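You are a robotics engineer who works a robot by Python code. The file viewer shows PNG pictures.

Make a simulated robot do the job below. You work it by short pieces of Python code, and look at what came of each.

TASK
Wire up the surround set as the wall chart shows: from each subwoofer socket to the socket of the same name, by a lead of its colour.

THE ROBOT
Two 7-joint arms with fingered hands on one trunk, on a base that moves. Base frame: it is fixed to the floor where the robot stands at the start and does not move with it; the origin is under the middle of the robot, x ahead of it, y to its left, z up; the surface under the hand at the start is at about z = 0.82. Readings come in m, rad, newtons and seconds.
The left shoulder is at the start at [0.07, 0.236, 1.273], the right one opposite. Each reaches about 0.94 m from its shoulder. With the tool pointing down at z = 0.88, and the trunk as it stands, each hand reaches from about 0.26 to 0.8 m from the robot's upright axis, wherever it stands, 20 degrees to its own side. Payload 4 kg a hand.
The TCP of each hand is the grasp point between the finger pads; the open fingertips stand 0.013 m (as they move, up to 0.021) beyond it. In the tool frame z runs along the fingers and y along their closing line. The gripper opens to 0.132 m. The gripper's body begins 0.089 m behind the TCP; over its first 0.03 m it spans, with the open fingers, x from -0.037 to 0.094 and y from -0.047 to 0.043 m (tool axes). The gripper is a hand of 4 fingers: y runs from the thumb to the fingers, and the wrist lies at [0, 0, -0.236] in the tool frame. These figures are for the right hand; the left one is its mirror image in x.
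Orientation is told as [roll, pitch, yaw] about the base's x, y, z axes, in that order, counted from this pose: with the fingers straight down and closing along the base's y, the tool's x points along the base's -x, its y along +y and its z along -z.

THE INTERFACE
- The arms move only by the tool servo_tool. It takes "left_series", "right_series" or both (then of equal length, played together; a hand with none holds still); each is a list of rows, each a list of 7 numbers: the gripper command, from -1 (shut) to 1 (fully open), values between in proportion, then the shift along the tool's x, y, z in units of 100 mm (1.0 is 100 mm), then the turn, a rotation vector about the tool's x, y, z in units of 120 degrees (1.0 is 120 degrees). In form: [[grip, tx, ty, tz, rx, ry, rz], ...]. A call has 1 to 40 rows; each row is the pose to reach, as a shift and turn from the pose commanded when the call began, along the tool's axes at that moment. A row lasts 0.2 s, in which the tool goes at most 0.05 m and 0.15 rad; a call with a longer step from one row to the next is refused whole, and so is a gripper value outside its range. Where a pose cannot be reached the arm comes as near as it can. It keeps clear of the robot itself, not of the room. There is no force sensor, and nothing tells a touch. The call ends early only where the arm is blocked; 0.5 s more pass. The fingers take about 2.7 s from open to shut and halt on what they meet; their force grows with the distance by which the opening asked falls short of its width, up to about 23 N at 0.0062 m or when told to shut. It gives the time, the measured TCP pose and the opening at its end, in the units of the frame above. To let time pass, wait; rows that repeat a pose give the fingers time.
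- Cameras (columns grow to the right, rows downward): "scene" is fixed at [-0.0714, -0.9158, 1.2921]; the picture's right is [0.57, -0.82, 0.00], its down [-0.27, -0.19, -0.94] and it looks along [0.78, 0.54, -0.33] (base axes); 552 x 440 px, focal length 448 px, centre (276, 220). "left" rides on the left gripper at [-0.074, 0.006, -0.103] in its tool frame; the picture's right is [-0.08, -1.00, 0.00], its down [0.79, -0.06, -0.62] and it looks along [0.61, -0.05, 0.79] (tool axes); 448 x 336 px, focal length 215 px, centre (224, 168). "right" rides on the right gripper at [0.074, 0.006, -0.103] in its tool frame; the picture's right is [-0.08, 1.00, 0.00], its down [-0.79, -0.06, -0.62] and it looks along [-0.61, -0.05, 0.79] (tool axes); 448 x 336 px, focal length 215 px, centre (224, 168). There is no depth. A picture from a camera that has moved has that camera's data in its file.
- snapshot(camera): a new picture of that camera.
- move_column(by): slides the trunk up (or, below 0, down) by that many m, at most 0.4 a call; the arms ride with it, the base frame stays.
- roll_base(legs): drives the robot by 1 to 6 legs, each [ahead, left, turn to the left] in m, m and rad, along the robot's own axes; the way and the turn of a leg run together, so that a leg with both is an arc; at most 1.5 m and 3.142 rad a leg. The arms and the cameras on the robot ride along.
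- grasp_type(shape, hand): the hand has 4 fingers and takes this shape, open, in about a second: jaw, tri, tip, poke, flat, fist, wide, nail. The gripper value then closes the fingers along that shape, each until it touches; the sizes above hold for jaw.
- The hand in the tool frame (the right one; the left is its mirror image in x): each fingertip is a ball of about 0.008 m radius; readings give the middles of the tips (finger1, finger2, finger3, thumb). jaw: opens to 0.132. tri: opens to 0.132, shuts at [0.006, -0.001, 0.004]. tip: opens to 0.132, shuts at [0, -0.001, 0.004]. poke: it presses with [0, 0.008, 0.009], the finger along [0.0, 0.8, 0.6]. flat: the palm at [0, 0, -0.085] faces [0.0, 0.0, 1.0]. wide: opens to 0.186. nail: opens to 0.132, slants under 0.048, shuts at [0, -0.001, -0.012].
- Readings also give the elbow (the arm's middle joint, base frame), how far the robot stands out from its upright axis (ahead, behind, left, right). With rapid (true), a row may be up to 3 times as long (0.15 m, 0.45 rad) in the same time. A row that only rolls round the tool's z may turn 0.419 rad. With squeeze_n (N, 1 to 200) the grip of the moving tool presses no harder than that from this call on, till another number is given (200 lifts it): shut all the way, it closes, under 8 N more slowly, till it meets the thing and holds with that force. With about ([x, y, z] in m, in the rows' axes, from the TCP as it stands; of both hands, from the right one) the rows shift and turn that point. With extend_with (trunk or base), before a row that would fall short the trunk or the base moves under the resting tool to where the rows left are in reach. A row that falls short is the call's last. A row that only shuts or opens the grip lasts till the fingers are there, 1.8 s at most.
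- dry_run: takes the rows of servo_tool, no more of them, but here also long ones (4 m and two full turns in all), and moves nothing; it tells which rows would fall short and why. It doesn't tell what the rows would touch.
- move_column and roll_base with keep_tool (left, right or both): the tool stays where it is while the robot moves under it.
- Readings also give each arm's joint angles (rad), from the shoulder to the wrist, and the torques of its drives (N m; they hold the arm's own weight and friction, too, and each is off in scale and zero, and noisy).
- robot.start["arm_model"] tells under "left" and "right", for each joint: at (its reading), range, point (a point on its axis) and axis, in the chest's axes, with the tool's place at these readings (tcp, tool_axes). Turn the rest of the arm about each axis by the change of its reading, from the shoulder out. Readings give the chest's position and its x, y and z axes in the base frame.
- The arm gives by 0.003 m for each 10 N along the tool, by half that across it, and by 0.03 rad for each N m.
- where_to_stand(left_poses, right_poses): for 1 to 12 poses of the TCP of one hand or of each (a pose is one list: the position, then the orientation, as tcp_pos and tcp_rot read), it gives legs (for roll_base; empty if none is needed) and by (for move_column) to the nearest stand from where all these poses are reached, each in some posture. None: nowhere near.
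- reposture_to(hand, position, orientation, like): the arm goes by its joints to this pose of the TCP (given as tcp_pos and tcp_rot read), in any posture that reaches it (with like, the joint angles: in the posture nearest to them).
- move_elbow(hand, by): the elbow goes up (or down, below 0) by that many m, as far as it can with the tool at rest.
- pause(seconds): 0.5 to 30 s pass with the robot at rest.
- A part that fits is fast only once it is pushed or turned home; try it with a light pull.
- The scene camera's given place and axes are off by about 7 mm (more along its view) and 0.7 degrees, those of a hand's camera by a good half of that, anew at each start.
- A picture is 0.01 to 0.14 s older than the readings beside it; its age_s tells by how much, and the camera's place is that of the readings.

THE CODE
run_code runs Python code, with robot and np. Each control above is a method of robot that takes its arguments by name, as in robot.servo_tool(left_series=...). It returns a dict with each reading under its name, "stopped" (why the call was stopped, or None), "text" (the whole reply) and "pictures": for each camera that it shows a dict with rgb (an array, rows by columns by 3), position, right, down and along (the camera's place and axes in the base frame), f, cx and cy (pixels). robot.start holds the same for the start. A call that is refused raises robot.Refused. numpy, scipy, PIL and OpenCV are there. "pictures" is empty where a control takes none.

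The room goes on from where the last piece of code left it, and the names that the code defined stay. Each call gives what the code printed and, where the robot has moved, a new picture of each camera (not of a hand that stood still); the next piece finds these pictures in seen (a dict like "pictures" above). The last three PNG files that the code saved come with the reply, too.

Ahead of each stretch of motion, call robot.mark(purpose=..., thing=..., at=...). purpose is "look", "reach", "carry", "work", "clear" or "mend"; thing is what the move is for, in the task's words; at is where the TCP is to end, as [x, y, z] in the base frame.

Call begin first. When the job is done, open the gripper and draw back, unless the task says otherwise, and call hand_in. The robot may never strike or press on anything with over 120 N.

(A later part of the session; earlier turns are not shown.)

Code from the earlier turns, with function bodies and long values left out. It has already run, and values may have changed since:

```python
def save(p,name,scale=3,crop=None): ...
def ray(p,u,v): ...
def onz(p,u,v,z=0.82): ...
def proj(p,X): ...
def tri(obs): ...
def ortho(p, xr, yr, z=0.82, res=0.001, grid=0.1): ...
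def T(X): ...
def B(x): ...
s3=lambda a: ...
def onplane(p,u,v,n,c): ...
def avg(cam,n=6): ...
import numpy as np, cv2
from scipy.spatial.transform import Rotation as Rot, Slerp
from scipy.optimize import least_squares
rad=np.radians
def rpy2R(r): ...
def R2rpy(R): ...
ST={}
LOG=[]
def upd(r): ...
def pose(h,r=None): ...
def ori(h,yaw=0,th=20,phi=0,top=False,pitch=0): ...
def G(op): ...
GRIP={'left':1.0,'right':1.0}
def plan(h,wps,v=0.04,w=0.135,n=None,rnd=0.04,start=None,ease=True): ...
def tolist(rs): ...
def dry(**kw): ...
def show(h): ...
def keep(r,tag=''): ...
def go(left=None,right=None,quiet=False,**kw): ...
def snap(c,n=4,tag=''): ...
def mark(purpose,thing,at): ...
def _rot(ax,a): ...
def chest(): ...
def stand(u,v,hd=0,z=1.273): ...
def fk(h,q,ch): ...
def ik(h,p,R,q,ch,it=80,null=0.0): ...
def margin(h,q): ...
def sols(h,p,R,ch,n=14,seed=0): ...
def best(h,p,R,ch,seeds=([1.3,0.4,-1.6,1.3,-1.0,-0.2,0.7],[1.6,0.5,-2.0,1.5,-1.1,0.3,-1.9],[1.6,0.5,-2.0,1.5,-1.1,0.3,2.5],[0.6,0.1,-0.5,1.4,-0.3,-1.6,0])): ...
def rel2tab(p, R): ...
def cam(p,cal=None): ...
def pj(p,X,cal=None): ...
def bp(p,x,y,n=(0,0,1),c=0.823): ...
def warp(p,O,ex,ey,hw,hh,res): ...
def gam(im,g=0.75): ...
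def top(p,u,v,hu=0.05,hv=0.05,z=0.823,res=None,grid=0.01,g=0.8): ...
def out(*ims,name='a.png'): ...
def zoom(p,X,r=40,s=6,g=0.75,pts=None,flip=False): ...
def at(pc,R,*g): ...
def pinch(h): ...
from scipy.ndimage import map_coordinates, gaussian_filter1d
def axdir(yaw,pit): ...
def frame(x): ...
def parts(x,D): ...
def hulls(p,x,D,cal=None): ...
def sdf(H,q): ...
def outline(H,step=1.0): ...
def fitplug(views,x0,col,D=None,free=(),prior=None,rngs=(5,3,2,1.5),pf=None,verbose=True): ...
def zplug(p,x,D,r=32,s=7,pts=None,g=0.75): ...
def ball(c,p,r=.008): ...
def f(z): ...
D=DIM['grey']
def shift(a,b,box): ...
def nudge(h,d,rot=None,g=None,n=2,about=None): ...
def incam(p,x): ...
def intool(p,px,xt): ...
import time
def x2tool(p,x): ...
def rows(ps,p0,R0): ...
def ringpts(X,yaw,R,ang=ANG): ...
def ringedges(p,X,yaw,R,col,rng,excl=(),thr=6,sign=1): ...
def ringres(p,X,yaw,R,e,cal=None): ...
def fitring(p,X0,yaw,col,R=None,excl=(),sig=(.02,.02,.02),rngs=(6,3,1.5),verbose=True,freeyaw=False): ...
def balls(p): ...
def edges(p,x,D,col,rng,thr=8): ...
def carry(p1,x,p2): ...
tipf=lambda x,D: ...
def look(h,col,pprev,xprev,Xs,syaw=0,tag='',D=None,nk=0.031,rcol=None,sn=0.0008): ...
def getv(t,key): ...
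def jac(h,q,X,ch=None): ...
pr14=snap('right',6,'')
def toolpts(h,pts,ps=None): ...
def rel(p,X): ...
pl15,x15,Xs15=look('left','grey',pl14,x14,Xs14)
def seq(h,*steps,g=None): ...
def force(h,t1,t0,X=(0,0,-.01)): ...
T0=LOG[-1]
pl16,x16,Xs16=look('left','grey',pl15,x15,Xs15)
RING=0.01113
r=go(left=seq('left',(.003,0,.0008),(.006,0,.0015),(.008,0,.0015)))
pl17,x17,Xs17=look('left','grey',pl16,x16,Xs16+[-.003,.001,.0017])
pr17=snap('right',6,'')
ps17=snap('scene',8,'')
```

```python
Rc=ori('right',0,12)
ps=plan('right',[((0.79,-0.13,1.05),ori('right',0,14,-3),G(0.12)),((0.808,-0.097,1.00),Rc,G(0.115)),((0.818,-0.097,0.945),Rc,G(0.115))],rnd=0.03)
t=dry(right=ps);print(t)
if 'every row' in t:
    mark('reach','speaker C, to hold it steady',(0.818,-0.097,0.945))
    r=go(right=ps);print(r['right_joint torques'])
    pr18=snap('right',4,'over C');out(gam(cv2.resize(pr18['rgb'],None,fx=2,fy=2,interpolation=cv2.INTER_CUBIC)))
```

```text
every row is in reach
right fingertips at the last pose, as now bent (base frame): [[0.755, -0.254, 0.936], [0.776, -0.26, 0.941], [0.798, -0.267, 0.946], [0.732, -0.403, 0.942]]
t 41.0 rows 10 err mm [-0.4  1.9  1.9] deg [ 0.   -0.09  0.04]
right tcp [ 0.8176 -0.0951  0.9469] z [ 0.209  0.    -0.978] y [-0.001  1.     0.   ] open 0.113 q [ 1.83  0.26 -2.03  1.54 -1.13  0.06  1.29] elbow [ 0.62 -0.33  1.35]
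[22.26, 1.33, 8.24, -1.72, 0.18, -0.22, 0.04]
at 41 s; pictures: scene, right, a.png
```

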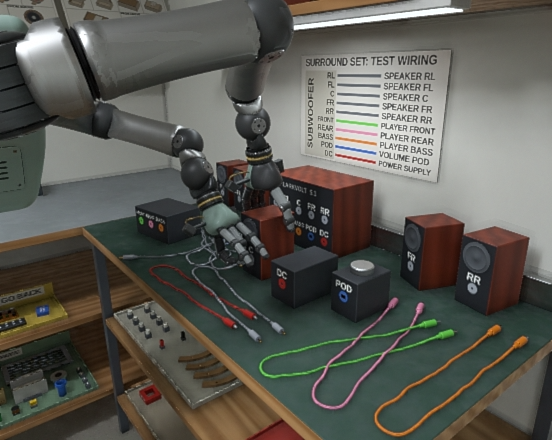

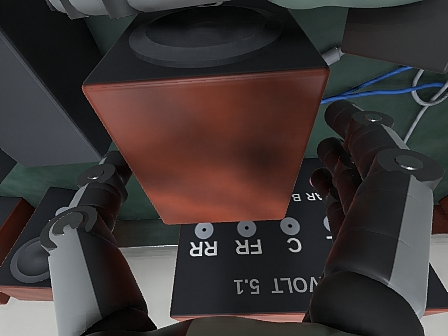

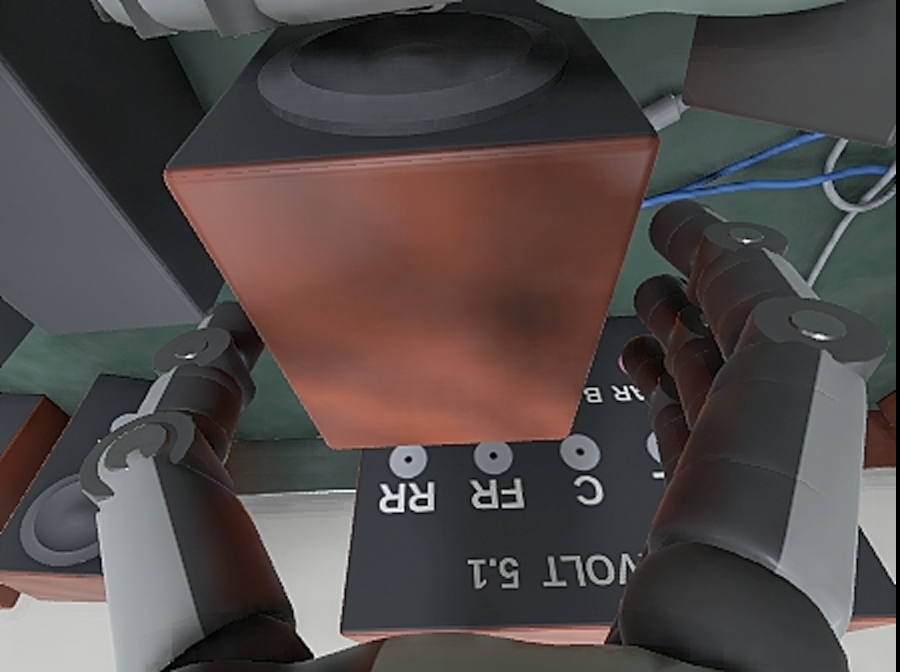

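```python
cs=np.array([bp(pr18,(x+.5)/2-.5,(y+.5)/2-.5,c=0.970) for x,y in((165,172),(659,135),(572,438),(328,447))]);print(cs)
# the left hand's housing, from the same picture
p,R=pose('left');hs=[bp(pr18,341.5,52,c=z) for z in (0.95,0.96,0.97,0.98)];print([R.T@(x-p) for x in hs])
vc=cs[:,1].mean();dv=vc-(pose('right')[0][1]-0.001);print(dv)
mark('work','speaker C, held steady',pose('right')[0])
ps=nudge('right',(0,np.clip(dv,-.006,.006),0),n=1,g=G(0.10));ps+=[(ps[0][0],ps[0][1],-1.0)]
r=go(right=ps,squeeze_n=20);print(r['right_fingertips'],r['right_joint torques'])
```

```text
[[ 0.7566 -0.1349  0.97  ]
 [ 0.7571 -0.0604  0.97  ]
 [ 0.8544 -0.0589  0.97  ]
 [ 0.8522 -0.1374  0.97  ]]
[array([ 0.0583,  0.002 , -0.0999]), array([ 0.0542,  0.0114, -0.1062]), array([ 0.0502,  0.0209, -0.1125]), array([ 0.0461,  0.0303, -0.1188])]
-0.0017721619585830545
t 43.5 rows 2 err mm [ 1.7 -1.1 -0.3] deg [0.11 0.11 0.02]
right tcp [ 0.8194 -0.098   0.9466] z [ 0.207  0.002 -0.978] y [-0.001  1.     0.002] open 0.074 q [ 1.83  0.26 -2.03  1.54 -1.13  0.06  1.29] elbow [ 0.62 -0.33  1.35]
[[0.0233, 0.0445, 0.0046], [0.0012, 0.0445, 0.0051], [-0.023, 0.0442, 0.005], [-0.0007, -0.0472, 0.0041]] [21.76, 1.67, 7.39, -1.82, -0.24, -0.33, -0.04]
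at 43 s; pictures: scene, right
```

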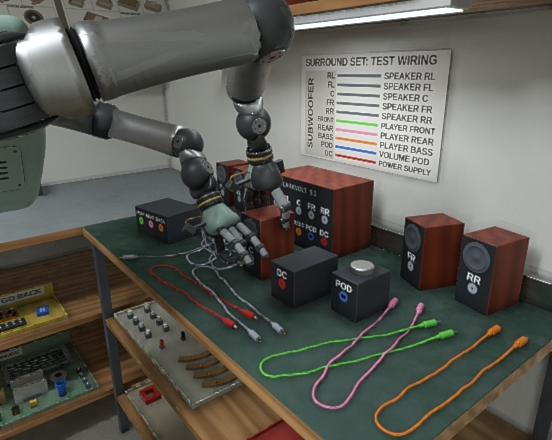

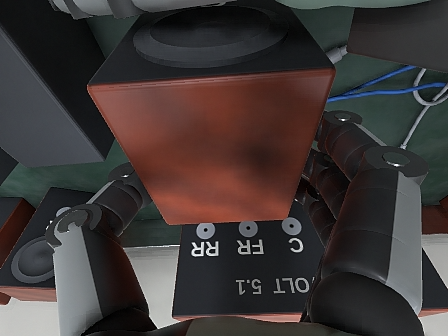

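```python
T1=LOG[-1]
mark('work','grey lead into socket C of speaker C',pose('left')[0]+[0.007,0,0])
r=go(left=seq('left',(0,0,0),(.003,0,0),(.006,0,0),(.008,0,0)),right=seq('right',(0,0,-.004)));force('left',LOG[-1],T0,(.04,0,-.01));force('right',LOG[-1],T1);print(r['left_fingertips'])
pl18,x18,Xs18=look('left','grey',pl17,x17,Xs17)
out(zplug(pl18,x18,D,36,9,pts=ringpts(Xs18,0,RING),g=0.8),zoom(pl18,(222,200),22,13,.8))
```

```text
t 44.7 rows 4 err mm [-4.9  0.7 -4.1] deg [-0.34 -0.03 -0.03]
left tcp [ 0.7187 -0.1028  0.8557] z [ 0.115 -0.525 -0.843] y [ 0.034 -0.846  0.532] open 0.0 q [ 1.24  0.44 -1.59  1.69 -0.87 -0.2   1.14] elbow [0.58 0.32 1.16]
t 44.7 rows 4 err mm [0.8 1.4 3.5] deg [-0.   -0.29 -0.23]
right tcp [ 0.8202 -0.0966  0.9461] z [ 0.212  0.001 -0.977] y [0.003 1.    0.002] open 0.0734 q [ 1.83  0.26 -2.03  1.53 -1.13  0.05  1.29] elbow [ 0.61 -0.33  1.35]
force on hand [-11.9   0.5  -0.6] resid [ 0.4 -0.7  0.2 -0.5 -0.4  0.1 -0.3]
force on hand [ 4.6 -1.3  4.8] resid [ 0.  -0.9  0.   0.2 -0.2 -0.3 -0.1]
[[-0.023, 0.0785, 0.0044], [-0.0006, 0.0062, -0.0095], [0.0229, 0.0789, 0.004], [0.0, -0.0115, -0.0124]]
plug front [ 0.7507 -0.0961  0.8635] yaw,pitch [0.9 5.2] sd mm [0.74 0.26 0.52] [1.  1.8] n [48] mad [0.18] {}
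ring [ 0.7553 -0.0959  0.8645] yaw -0.0 sd mm [0.52 0.15 0.3 ] n 54 mad 0.10
tip-socket mm (along,left,up) [ 5.3 -0.1 -0.1] yaw err 0.9
at 45 s; pictures: scene, a.png
```

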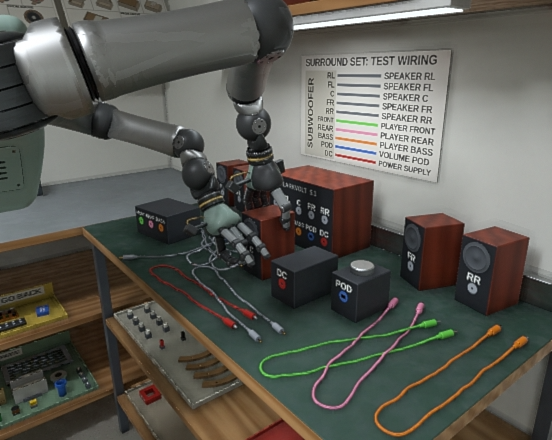

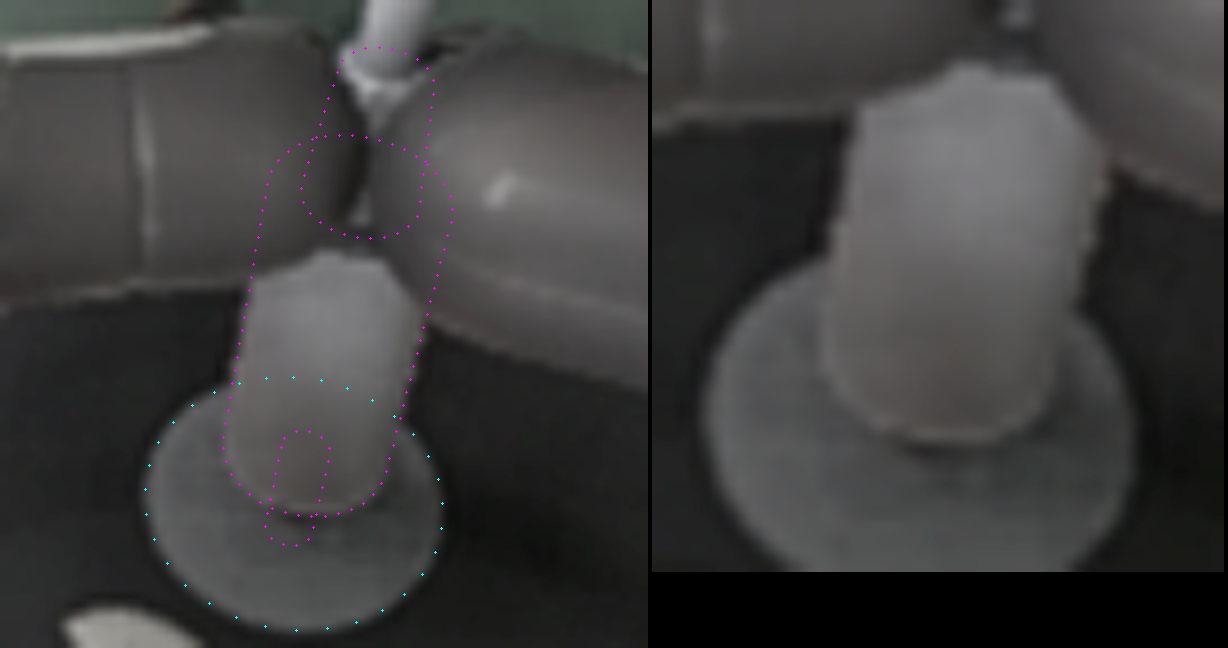

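```python
r=go(left=seq('left',(0,0.0003,.0014),(0,0.0005,.0028)));force('left',LOG[-1],T0,(.04,0,-.01));force('right',LOG[-1],T1)
pl19,x19,Xs19=look('left','grey',pl18,x18,Xs18)
ps19=snap('scene',8,'')
out(zplug(pl19,x19,D,36,9,pts=ringpts(Xs19,0,RING),g=0.8),zoom(pl19,(222,200),22,13,.8),zoom(ps19,Xs19,16,16,.8))
```

```text
t 45.4 rows 2 err mm [ 0.3 -0.1  0.7] deg [-0.01  0.06  0.  ]
left tcp [ 0.7189 -0.1024  0.8592] z [ 0.114 -0.526 -0.843] y [ 0.034 -0.846  0.532] open 0.0 q [ 1.24  0.44 -1.59  1.69 -0.87 -0.2   1.14] elbow [0.58 0.32 1.17]
force on hand [-9.3 -1.7 -4.2] resid [ 0.6 -1.6  0.6 -1.1 -0.7  0.2  0.3]
force on hand [ 3.9 -1.1  5.6] resid [ 0.  -0.3 -0.1 -0.6 -0.   0.3  0.7]
plug front [ 0.7525 -0.0965  0.8653] yaw,pitch [-0.4  3.2] sd mm [0.74 0.28 0.64] [1.2 2. ] n [33] mad [0.14] {}
ring [ 0.7566 -0.0963  0.8656] yaw -0.0 sd mm [0.53 0.15 0.31] n 54 mad 0.09
tip-socket mm (along,left,up) [ 5.9 -0.2  0.2] yaw err -0.4
at 45 s; pictures: scene, a.png
```

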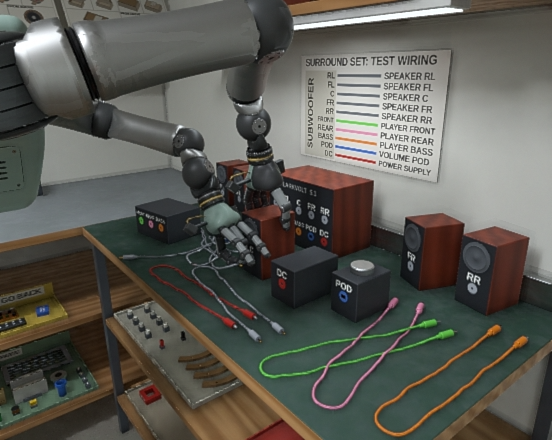

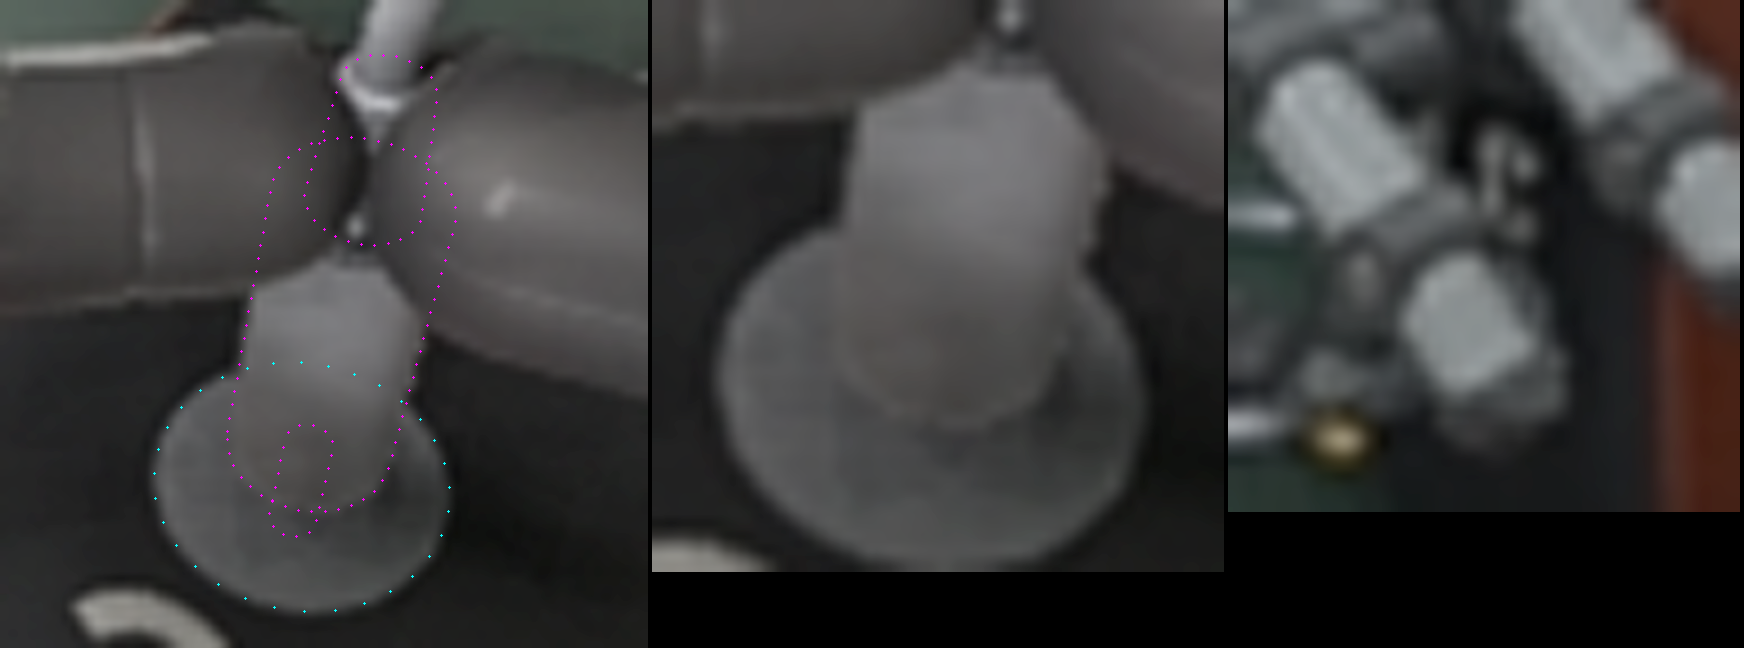

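```python
r=go(left=seq('left',(0,0,-.0005),(.0025,0,-.0008),(.005,0,-.0008)),squeeze_n=20);force('left',LOG[-1],T0,(.04,0,-.01));force('left',LOG[-1],T0,(.04,0,-.085));force('right',LOG[-1],T1);print(r['left_fingertips'])
pl20,x20,Xs20=look('left','grey',pl19,x19,Xs19)
out(zplug(pl20,x20,D,36,9,pts=ringpts(Xs20,0,RING),g=0.8),zoom(pl20,(222,200),22,13,.8))
```

```text
t 46.5 rows 3 err mm [ 0.3 -1.   2.5] deg [ 0.23  0.02 -0.04]
left tcp [ 0.7243 -0.1034  0.8609] z [ 0.114 -0.522 -0.845] y [ 0.034 -0.848  0.529] open 0.0 q [ 1.24  0.44 -1.59  1.68 -0.87 -0.19  1.13] elbow [0.58 0.32 1.17]
force on hand [-8.2 -2.5 -4.6] resid [ 0.7 -0.  -0.2 -1.  -0.   0.8 -0.2]
force on hand [-11.3  -2.1  -4.2] resid [ 0.3 -0.4 -0.6  0.9  0.  -1.  -0.1]
force on hand [ 5.2 -1.2  5. ] resid [-0.3  0.1  0.3  0.1 -0.1 -0.1  0.7]
[[-0.023, 0.0785, 0.0044], [-0.0006, 0.0062, -0.0095], [0.0229, 0.0789, 0.004], [0.0, -0.0115, -0.0124]]
plug front [ 0.7564 -0.0962  0.8653] yaw,pitch [0.7 3.5] sd mm [0.69 0.23 0.67] [0.7 1.9] n [27] mad [0.12] {}
ring [ 0.7566 -0.0962  0.8653] yaw -0.0 sd mm [0.49 0.14 0.3 ] n 54 mad 0.10
tip-socket mm (along,left,up) [9.8 0.2 0.6] yaw err 0.7
at 46 s; pictures: scene, left, a.png
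```

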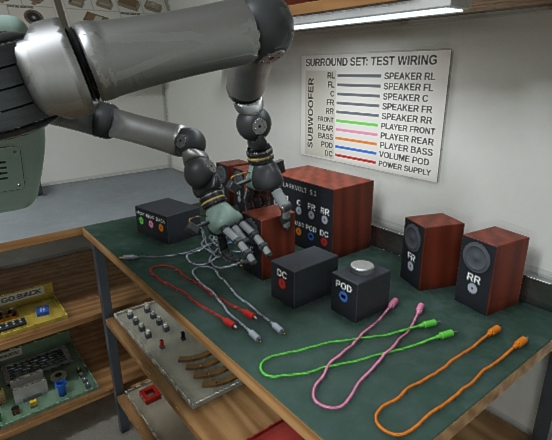

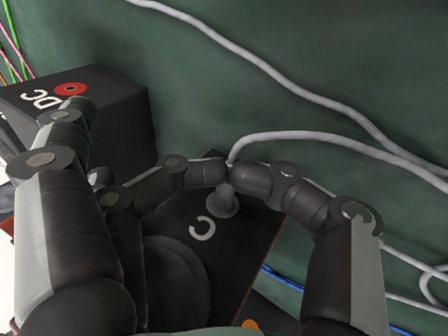

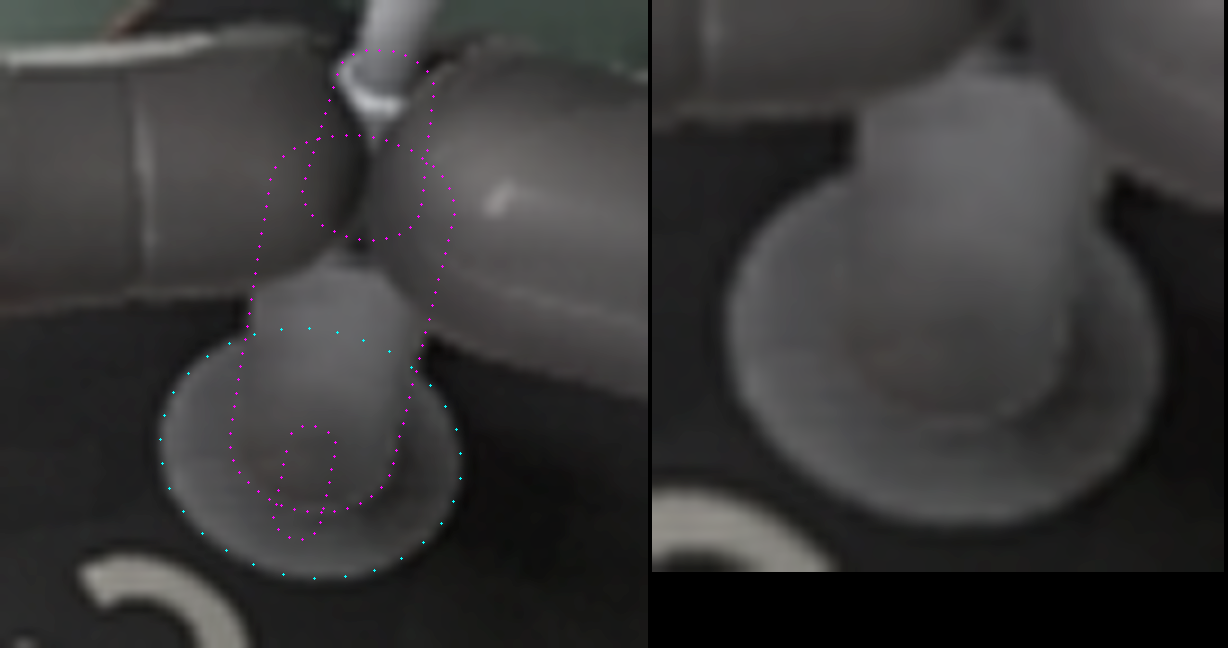

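```python
r=go(left=seq('left',(.0025,0.0005,-.0012)));force('left',LOG[-1],T0,(.04,0,-.01))
pl21,x21,Xs21=look('left','grey',pl20,x20,Xs20)
r=go(left=seq('left',(-.004,0,0),(-.008,0,0)));force('left',LOG[-1],T0,(.04,0,-.01));force('right',LOG[-1],T1)
pl22,x22,Xs22=look('left','grey',pl21,x21,Xs21)
out(zoom(pl21,(222,200),22,11,.7),zoom(pl22,(222,200),22,11,.7))
```

```text
t 46.9 rows 1 err mm [-2.4  0.3 -0.8] deg [-0.24  0.09 -0.13]
left tcp [ 0.7243 -0.1026  0.8589] z [ 0.111 -0.526 -0.843] y [ 0.033 -0.846  0.532] open 0.0 q [ 1.24  0.43 -1.59  1.67 -0.87 -0.18  1.13] elbow [0.58 0.32 1.16]
force on hand [-14.6  -0.3   0.1] resid [ 0.4  0.2 -0.3 -0.4 -0.2  0.2 -1.7]
plug front [ 0.7564 -0.0945  0.8653] yaw,pitch [0.3 4.6] sd mm [0.66 0.23 0.55] [0.6 1.7] n [34] mad [0.12] {}
ring [ 0.7567 -0.0946  0.8652] yaw -0.0 sd mm [0.5  0.15 0.3 ] n 54 mad 0.09
tip-socket mm (along,left,up) [9.7 0.2 0.9] yaw err 0.3
t 47.4 rows 2 err mm [7.8 0.2 0.5] deg [ 0.13 -0.22  0.47]
left tcp [ 0.7242 -0.1024  0.8594] z [ 0.119 -0.523 -0.844] y [ 0.038 -0.847  0.53 ] open 0.0 q [ 1.24  0.44 -1.59  1.68 -0.87 -0.2   1.13] elbow [0.58 0.33 1.17]
force on hand [-1.6 -1.6 -2.9] resid [-0.1  0.2  0.4 -0.7 -0.1  0.5 -0.3]
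force on hand [ 3.5 -0.8  6.3] resid [ 0.2 -0.6 -0.2  0.  -0.1 -0.1  0.7]
plug front [ 0.7562 -0.0958  0.8647] yaw,pitch [-0.3  4.2] sd mm [0.68 0.24 0.55] [0.7 1.7] n [29] mad [0.19] {}
ring [ 0.7566 -0.0959  0.8646] yaw -0.0 sd mm [0.49 0.15 0.29] n 54 mad 0.09
tip-socket mm (along,left,up) [9.6 0.1 0.9] yaw err -0.3
at 47 s; pictures: scene, a.png
```

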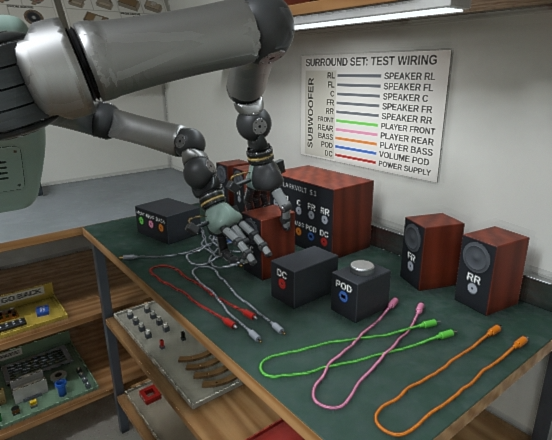

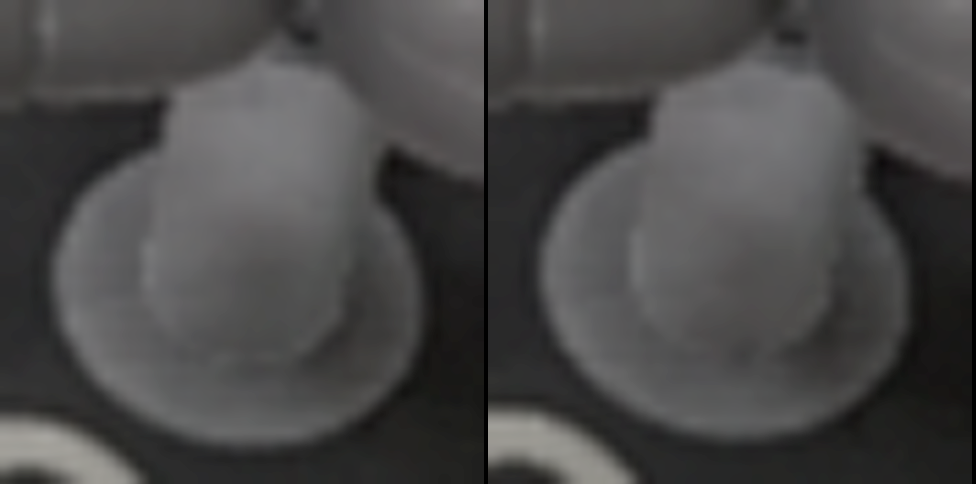

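```python
r=go(left=seq('left',(-.003,0,0)));F=force('left',LOG[-1],T0,(.04,0,-.01))
pl23,x23,Xs23=look('left','grey',pl22,x22,Xs22)
if (tipf(x23,D)-Xs23)[0]>0.0088:
    p,R=pose('left');zt=R[:,2]
    mark('clear','grey lead at speaker C',(0.68,0.0,0.95))
    ps=seq('left',(.001,0,0),g=G(0.022))*2+seq('left',(.001,0,0),g=G(0.022))
    ps+=plan('left',[(p-zt*0.03+[-0.012,0,0],R,G(0.022)),(p-zt*0.05+[-0.03,0.005,0],R,G(0.022))],start=(ps[-1][0],R),v=0.025)
    ps=[(a,b,G(0.022)) for a,b,c in ps]
    r=go(left=ps);time.sleep(.5);pl24=snap('left',4,'C done')
    X24,e=fitring(pl24,Xs23,0,'grey',excl=hulls(pl24,np.r_[Xs23,0,0],D)+balls(pl24))
    x24,_=fitplug([pl24],np.r_[X24,0,0],'grey',prior=[.003,.003,.003,.1,.1]);print((x24[:3]-X24)*1e3)
    out(zplug(pl24,x24,D,32,9,g=0.7),zoom(pl24,x24[:3]-[.012,0,0],32,9,0.7))
```

```text
t 47.8 rows 1 err mm [ 2.6 -0.7  0.1] deg [-0.1  -0.13  0.11]
left tcp [ 0.7238 -0.1031  0.8595] z [ 0.122 -0.524 -0.843] y [ 0.038 -0.846  0.532] open 0.0 q [ 1.24  0.44 -1.58  1.69 -0.87 -0.2   1.14] elbow [0.58 0.32 1.17]
force on hand [ 3.3 -1.7 -2.6] resid [ 0.1 -0.2  0.3 -0.6 -0.2  0.3 -0.1]
plug front [ 0.7559 -0.0961  0.8652] yaw,pitch [-0.7  3.2] sd mm [0.69 0.25 0.58] [0.7 1.7] n [24] mad [0.13] {}
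ring [ 0.7565 -0.0963  0.8646] yaw -0.0 sd mm [0.52 0.15 0.31] n 54 mad 0.08
tip-socket mm (along,left,up) [9.3 0.1 1.2] yaw err -0.7
t 50.6 rows 8 err mm [-3.1 -0.2  0.2] deg [ 0.  0. -0.]
left tcp [ 0.6846 -0.0721  0.9018] z [ 0.122 -0.524 -0.843] y [ 0.038 -0.846  0.532] open 0.0219 q [ 1.28  0.57 -1.56  1.93 -0.93 -0.23  1.25] elbow [0.57 0.37 1.19]
ring [ 0.7563 -0.0958  0.8661] yaw -0.0 sd mm [1.03 0.41 0.73] n 53 mad 0.07
plug front [ 0.7574 -0.0933  0.8707] yaw,pitch [2.8 8.5] sd mm [1.63 0.72 1.14] [2.1 3.6] n [51] mad [0.26] {}
[1.061  2.5425 4.6631]
at 51 s; pictures: scene, left, a.png
```

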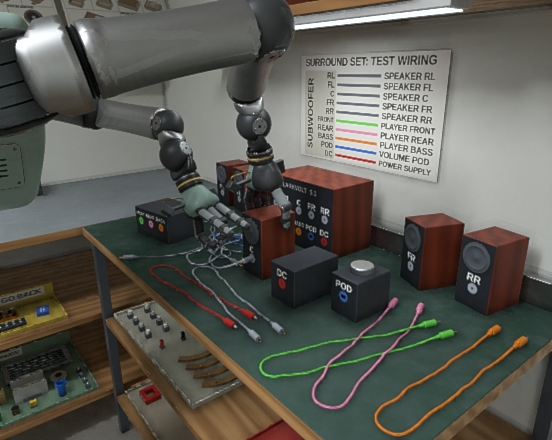

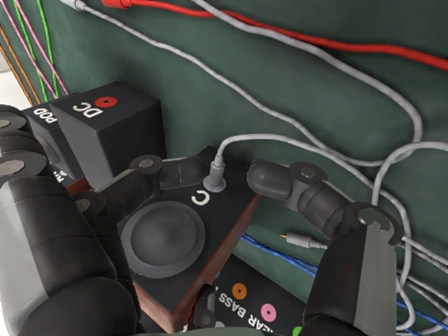

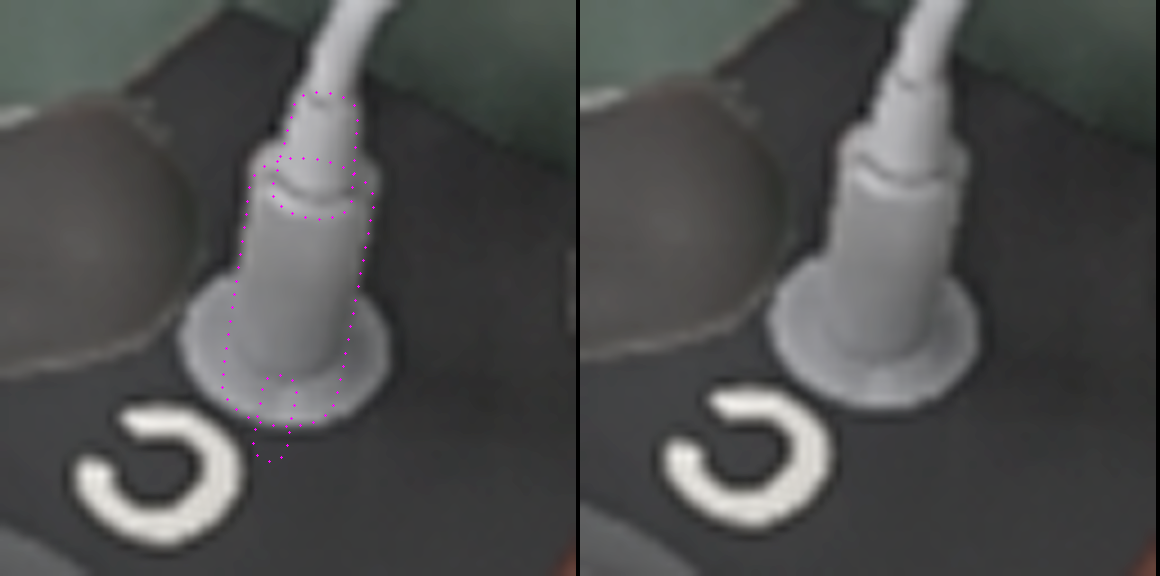

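```python
pL=plan('left',[((0.66,0.02,0.98),ori('left',0,6,20)),((0.72,0.16,1.07),ori('left',-3,8,4)),((0.78,0.19,1.08),ori('left',-5,8,0))])
p,R=pose('right')
pR=[(p,R,-1.0)]*4+plan('right',[(p+[0,0,0.0045],R),(p+[-0.062,0.040,0.0045],R)],v=0.012,rnd=0.002)
print(dry(left=pL,right=pR))
mark('carry','speaker C, aside to make room',p+[-0.062,0.040,0.0045])
r=go(left=pL,right=pR)
time.sleep(.5);pl25=snap('left',6,'heap');pr25=snap('right',4,'C moved')
out(top(pl25,0.87,0.17,0.24,0.3,z=0.823,res=0.0005,grid=0.05))
```

```text
every row is in reach
left fingertips at the last pose, as now bent (base frame): [[0.741, -0.134, 1.089], [0.794, -0.065, 1.091], [0.783, -0.151, 1.096], [0.809, -0.027, 1.093]]
right fingertips at the last pose, as now bent (base frame): [[0.698, -0.227, 0.937], [0.719, -0.234, 0.941], [0.741, -0.241, 0.946], [0.692, -0.322, 0.943]]
t 54.3 rows 13 err mm [ 2.6 -3.   0.5] deg [-0.01 -0.08 -0.04]
left tcp [0.7826 0.187  1.0805] z [ 0.14  -0.012 -0.99 ] y [-0.088 -0.996  0.   ] open 0.0219 q [ 2.15  0.63 -2.06  1.74 -1.28  0.31  0.96] elbow [0.53 0.39 1.43]
t 54.3 rows 13 err mm [-3.  -5.5  1.5] deg [-1.85 -0.34 -0.06]
right tcp [ 0.7564 -0.0626  0.9518] z [ 0.218 -0.03  -0.975] y [ 0.004  1.    -0.03 ] open 0.0723 q [ 1.84  0.21 -1.97  1.71 -1.21 -0.01  1.51] elbow [ 0.61 -0.31  1.36]
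at 54 s; pictures: scene, right, left, a.png
```

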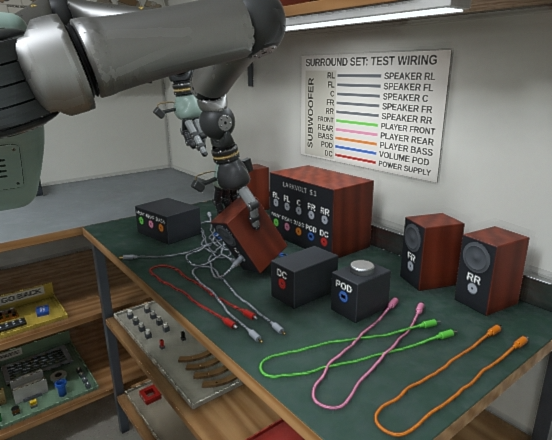

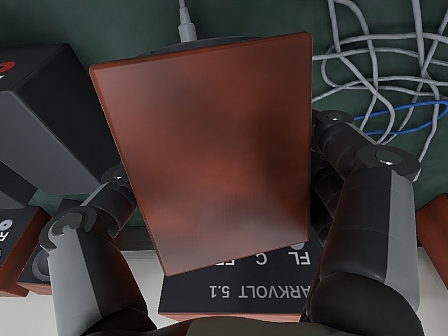

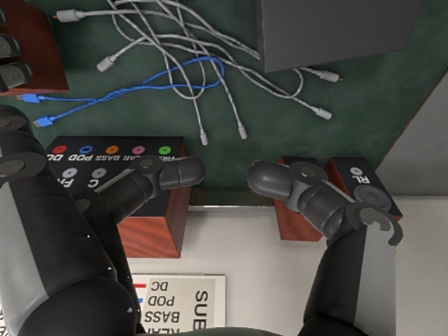

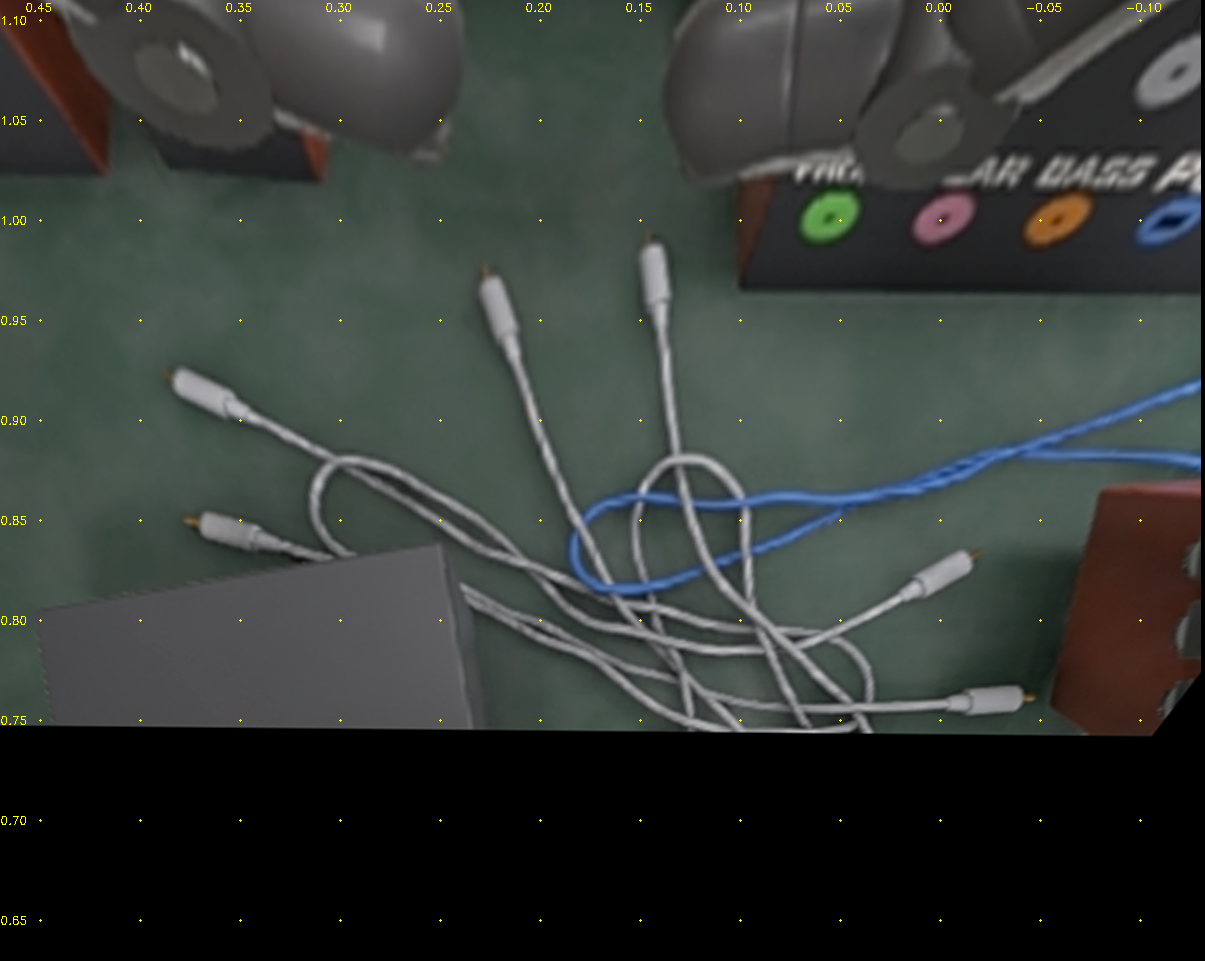

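```python
def boxfit(p,px,dims,R0=np.eye(3),c0=None):
    a,b,hh=dims;loc=np.array([[-a/2,-b/2,hh],[-a/2,b/2,hh],[a/2,b/2,hh],[a/2,-b/2,hh]])
    f=lambda z:(pj(p,z[:3]+loc@Rot.from_rotvec(z[3:]).as_matrix().T)-np.array(px)).ravel()
    so=least_squares(f,np.r_[c0,Rot.from_matrix(R0).as_rotvec()]);return so.x[:3],Rot.from_rotvec(so.x[3:]),so.fun
dims=(0.097,0.076,0.15)
c,Q,e=boxfit(pr18,[(82,85.7),(329.2,67.2),(285.7,218.7),(163.7,223.2)],dims,c0=(.805,-.097,.82));print(c,Q.as_euler('xyz',True),e.round(1))
c,Q,e=boxfit(pr25,[(88,66.5),(312.5,30.5),(308.5,240),(166,275)],dims,Rot.from_euler('y',-.4).as_matrix(),c0=(.80,-.097,.84));print(c,Q.as_euler('xyz',True),e.round(1))
cor=c+Q.apply([[sx*.0485,sy*.038,z] for z in(0,.15) for sx,sy in((-1,-1),(-1,1),(1,1),(1,-1))]);print(cor)
p,R=pose('right');tp=p+np.array(ST['right_fingertips'])@R.T;print(Q.inv().apply(tp-c));force('right',LOG[-1],T1)
ps25=snap('scene',6);out(zoom(ps25,c+[0,0,.06],50,7,.7,cor))
```

```text
[ 0.8071 -0.0969  0.8194] [ 0.4632 -0.5138 -0.2394] [-0.4 -0.4  0.2 -0.1 -2.2  0.4  2.6  0.5]
[ 0.8013 -0.0915  0.8508] [-14.2105 -25.1934   5.182 ] [-0.2 -0.3 -0.1  0.1 -0.4  0.5  0.9 -0.1]
[[ 0.7569 -0.1326  0.8386]
 [ 0.7582 -0.0585  0.8217]
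 [ 0.8456 -0.0505  0.863 ]
 [ 0.8444 -0.1246  0.8799]
 [ 0.692  -0.1015  0.9701]
 [ 0.6932 -0.0274  0.9533]
 [ 0.7806 -0.0195  0.9946]
 [ 0.7794 -0.0935  1.0114]]
[[-0.0161  0.0475  0.1209]
 [ 0.0073  0.0475  0.1166]
 [ 0.0297  0.0474  0.1116]
 [ 0.0003 -0.0443  0.1011]]
force on hand [  2.1 -12.   16.7] resid [-1.4  1.6  1.3 -0.5 -0.1  0.1  2.8]
at 54 s; pictures: a.png
```

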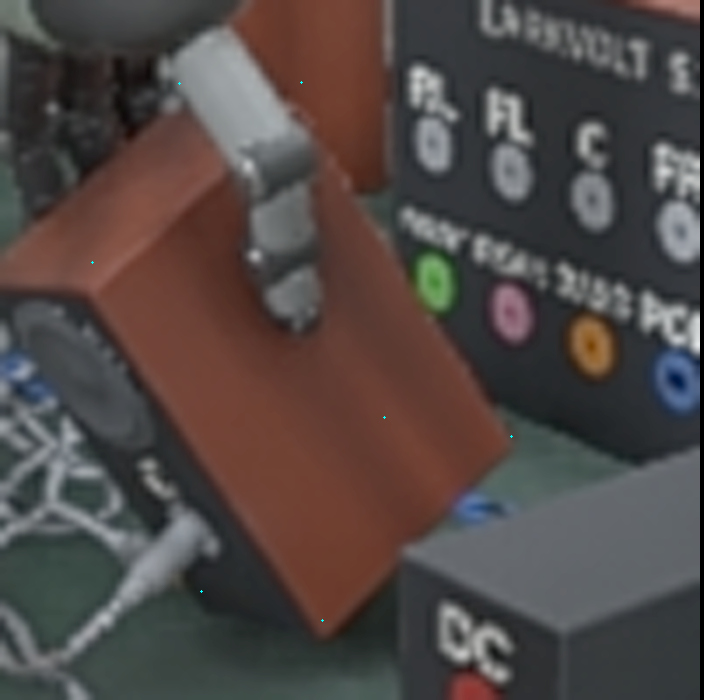

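```python
p,R=pose('right')
mark('mend','speaker C, set upright',(0.82,-0.097,0.95))
r=go(right=plan('right',[(p+[0.061,-0.040,0.0],R)],v=0.008));force('right',LOG[-1],T1);print(r['right_fingertips'])
time.sleep(.5);pr26=snap('right',4,'C back');ps26=snap('scene',6);pl26=snap('left',6)
out(gam(pr26['rgb']),zoom(ps26,(0.8,-0.097,0.88),50,5,.7),top(pl26,0.87,-0.05,0.12,0.15,z=0.825,res=0.0005,grid=0.05))
```

```text
t 56.8 rows 11 err mm [-1.   4.6 -6.7] deg [1.96 0.75 0.2 ]
right tcp [ 0.8164 -0.098   0.9451] z [ 0.206  0.004 -0.979] y [0.    1.    0.004] open 0.0733 q [ 1.81  0.27 -2.01  1.55 -1.14  0.04  1.29] elbow [ 0.62 -0.33  1.34]
force on hand [-0.1 -1.2 -6.5] resid [-0.2 -1.3  0.3  0.9 -0.4 -0.9 -0.6]
[[0.0228, 0.0423, 0.0061], [0.0001, 0.0431, 0.0047], [-0.0236, 0.0443, 0.0051], [0.0003, -0.0489, 0.0027]]
at 57 s; pictures: scene, right, a.png
```

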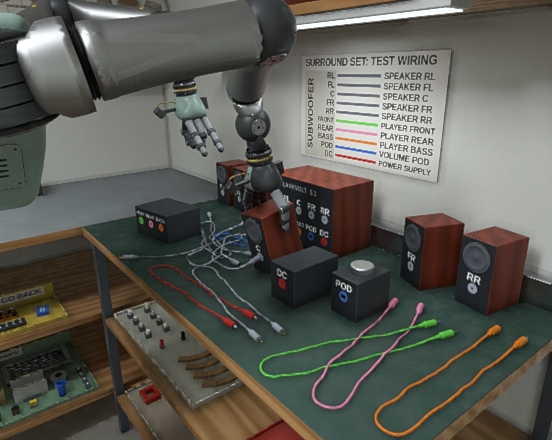

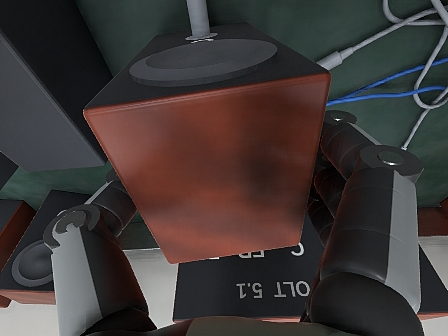

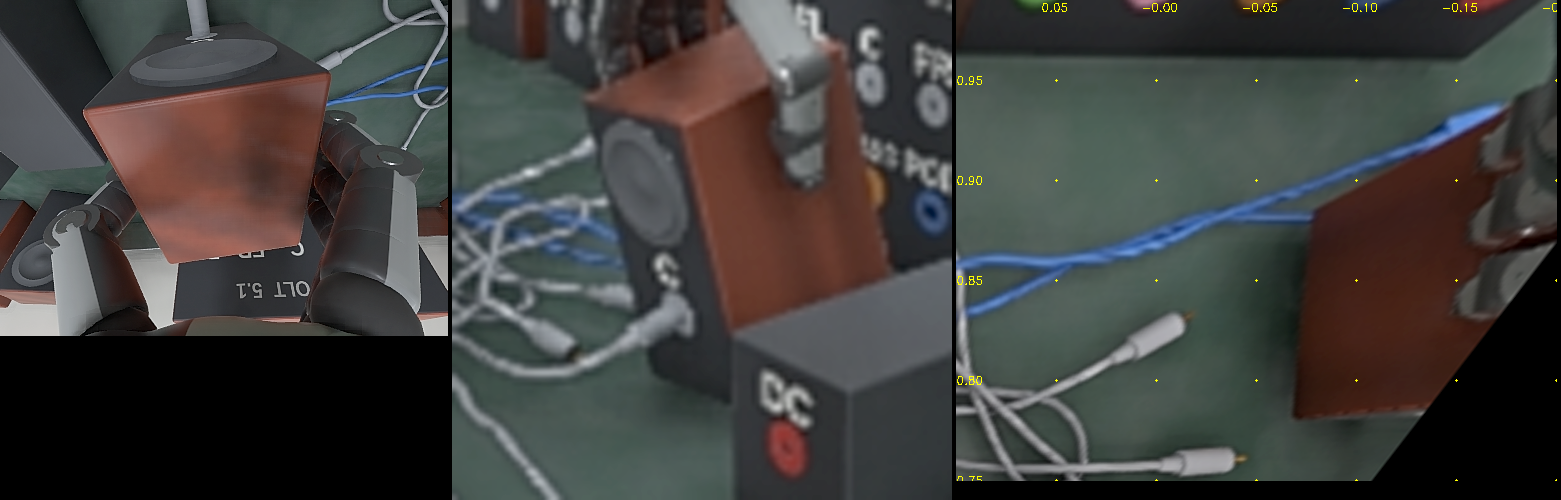

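```python
def refine_corners(p,px):
    "intersect the four edge lines found near the quadrilateral px (reddish top against anything)"
    px=np.array(px,float);I=p['rgb'].astype(float)@np.array([1,-.5,-.5]);L=[]
    for i in range(4):
        a,b=px[i],px[(i+1)%4];t=(b-a)/np.linalg.norm(b-a);n=np.array([t[1],-t[0]]);n*=np.sign((a-px.mean(0))@n)
        q=a+np.linspace(.12,.88,30)[:,None]*(b-a);ts=np.arange(-5,5.01,.25);S=q[:,None]+ts[None,:,None]*n
        g=-gaussian_filter1d(map_coordinates(I,[S[...,1],S[...,0]],order=1),3,axis=1,order=1);e=q+ts[g.argmax(1)][:,None]*n
        vx,vy,x0,y0=cv2.fitLine(e.astype(np.float32),cv2.DIST_HUBER,0,.01,.01).ravel();L.append(np.cross([x0,y0,1],[x0+vx,y0+vy,1]))
    o=[np.cross(L[i-1],L[i]) for i in range(4)];return np.array([x[:2]/x[2] for x in o])
q18=refine_corners(pr18,[(82,85.7),(329.2,67.2),(285.7,218.7),(163.7,223.2)])
c,Q,e=boxfit(pr18,q18,dims,c0=(.805,-.097,.82));print(c,Q.as_euler('xyz',True),e.round(1))
q26=refine_corners(pr26,[(82,110),(331,70),(301,243),(168,263)])
c,Q,e=boxfit(pr26,q26,dims,c0=(.805,-.097,.82));print(c,Q.as_euler('xyz',True),e.round(1))
cor=c+Q.apply([[sx*.0485,sy*.038,z] for z in(0,.15) for sx,sy in((-1,-1),(-1,1),(1,1),(1,-1))]);print(cor)
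out(top(ps26,0.72,-0.03,0.17,0.27,z=0.823,res=0.0006,grid=0.05),top(pl24,0.72,-0.03,0.17,0.27,z=0.823,res=0.0006,grid=0.05))
```

```text
[ 0.8051 -0.0981  0.8202] [ 0.0747 -0.094  -0.5907] [-0.   0.   0.  -0.  -0.1  0.   0.1  0. ]
[ 0.8309 -0.1099  0.8336] [ -5.5951 -10.054    2.0614] [-0.  -0.1 -0.   0.1  0.2 -0.1 -0.1  0. ]
[[ 0.7839 -0.1495  0.8287]
 [ 0.7825 -0.0738  0.8214]
 [ 0.8779 -0.0704  0.8384]
 [ 0.8793 -0.146   0.8457]
 [ 0.7573 -0.1358  0.9757]
 [ 0.7559 -0.0601  0.9684]
 [ 0.8513 -0.0567  0.9854]
 [ 0.8528 -0.1323  0.9927]]
at 57 s; pictures: a.png
```

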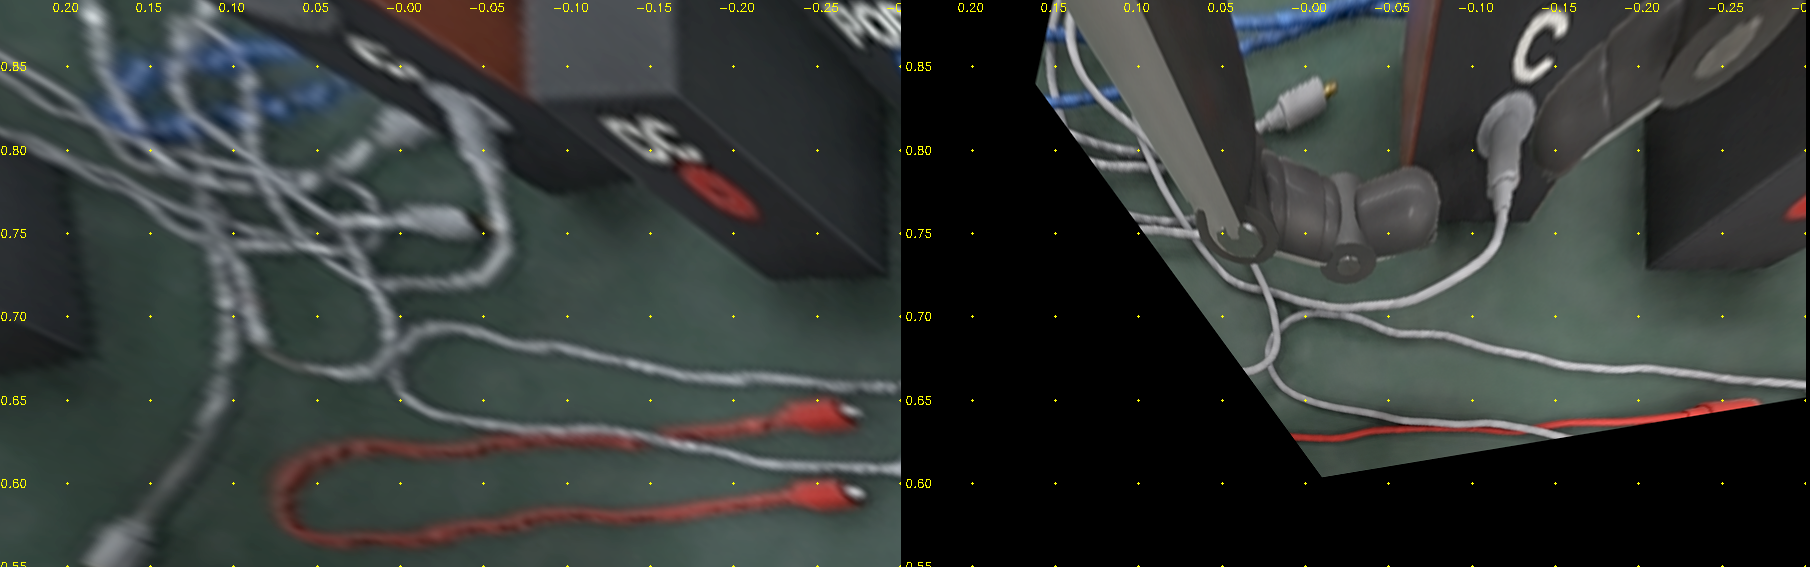

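```python
p,R=pose('right');Cb=(Q.inv().apply(p-c),Q.inv().as_matrix()@R)   # hand in the speaker's frame
def handfor(cb,yaw): Z=Rot.from_euler('z',rad(yaw)).as_matrix();return (np.array(cb)+Z@Cb[0],Z@Cb[1])
ps=plan('right',[handfor((0.805,-0.103,0.838),0),handfor((0.745,-0.118,0.834),-22),handfor((0.70,-0.135,0.832),-50)],v=0.022,w=0.1)
t=dry(right=ps);print(t)
if 'every row' in t:
    mark('carry','speaker C, aside to make room',ps[-1][0])
    r=go(right=ps);force('right',LOG[-1],T1)
    time.sleep(.5);pr27=snap('right',4,'C held');pl27=snap('left',6,'blue');ps27=snap('scene',6)
    out(top(pl27,0.87,-0.08,0.12,0.14,z=0.826,res=0.0004,grid=0.02),top(pr27,0.87,-0.13,0.12,0.14,z=0.826,res=0.0004,grid=0.02))
```

```text
every row is in reach
right fingertips at the last pose, as now bent (base frame): [[0.665, -0.302, 0.943], [0.674, -0.323, 0.943], [0.683, -0.344, 0.944], [0.588, -0.356, 0.937]]
t 59.9 rows 13 err mm [ 1.5  0.  -1.1] deg [-0.52  0.11  0.03]
right tcp [ 0.7062 -0.1384  0.9439] z [ 0.09   0.027 -0.996] y [0.785 0.613 0.088] open 0.0733 q [ 1.8   0.5  -1.92  1.94 -1.24  0.02  2.34] elbow [ 0.59 -0.41  1.34]
force on hand [ 1.2 -1.8 -5. ] resid [-3.  -1.8  2.8  0.5 -1.3 -1.1  0.9]
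at 60 s; pictures: scene, right, a.png
```

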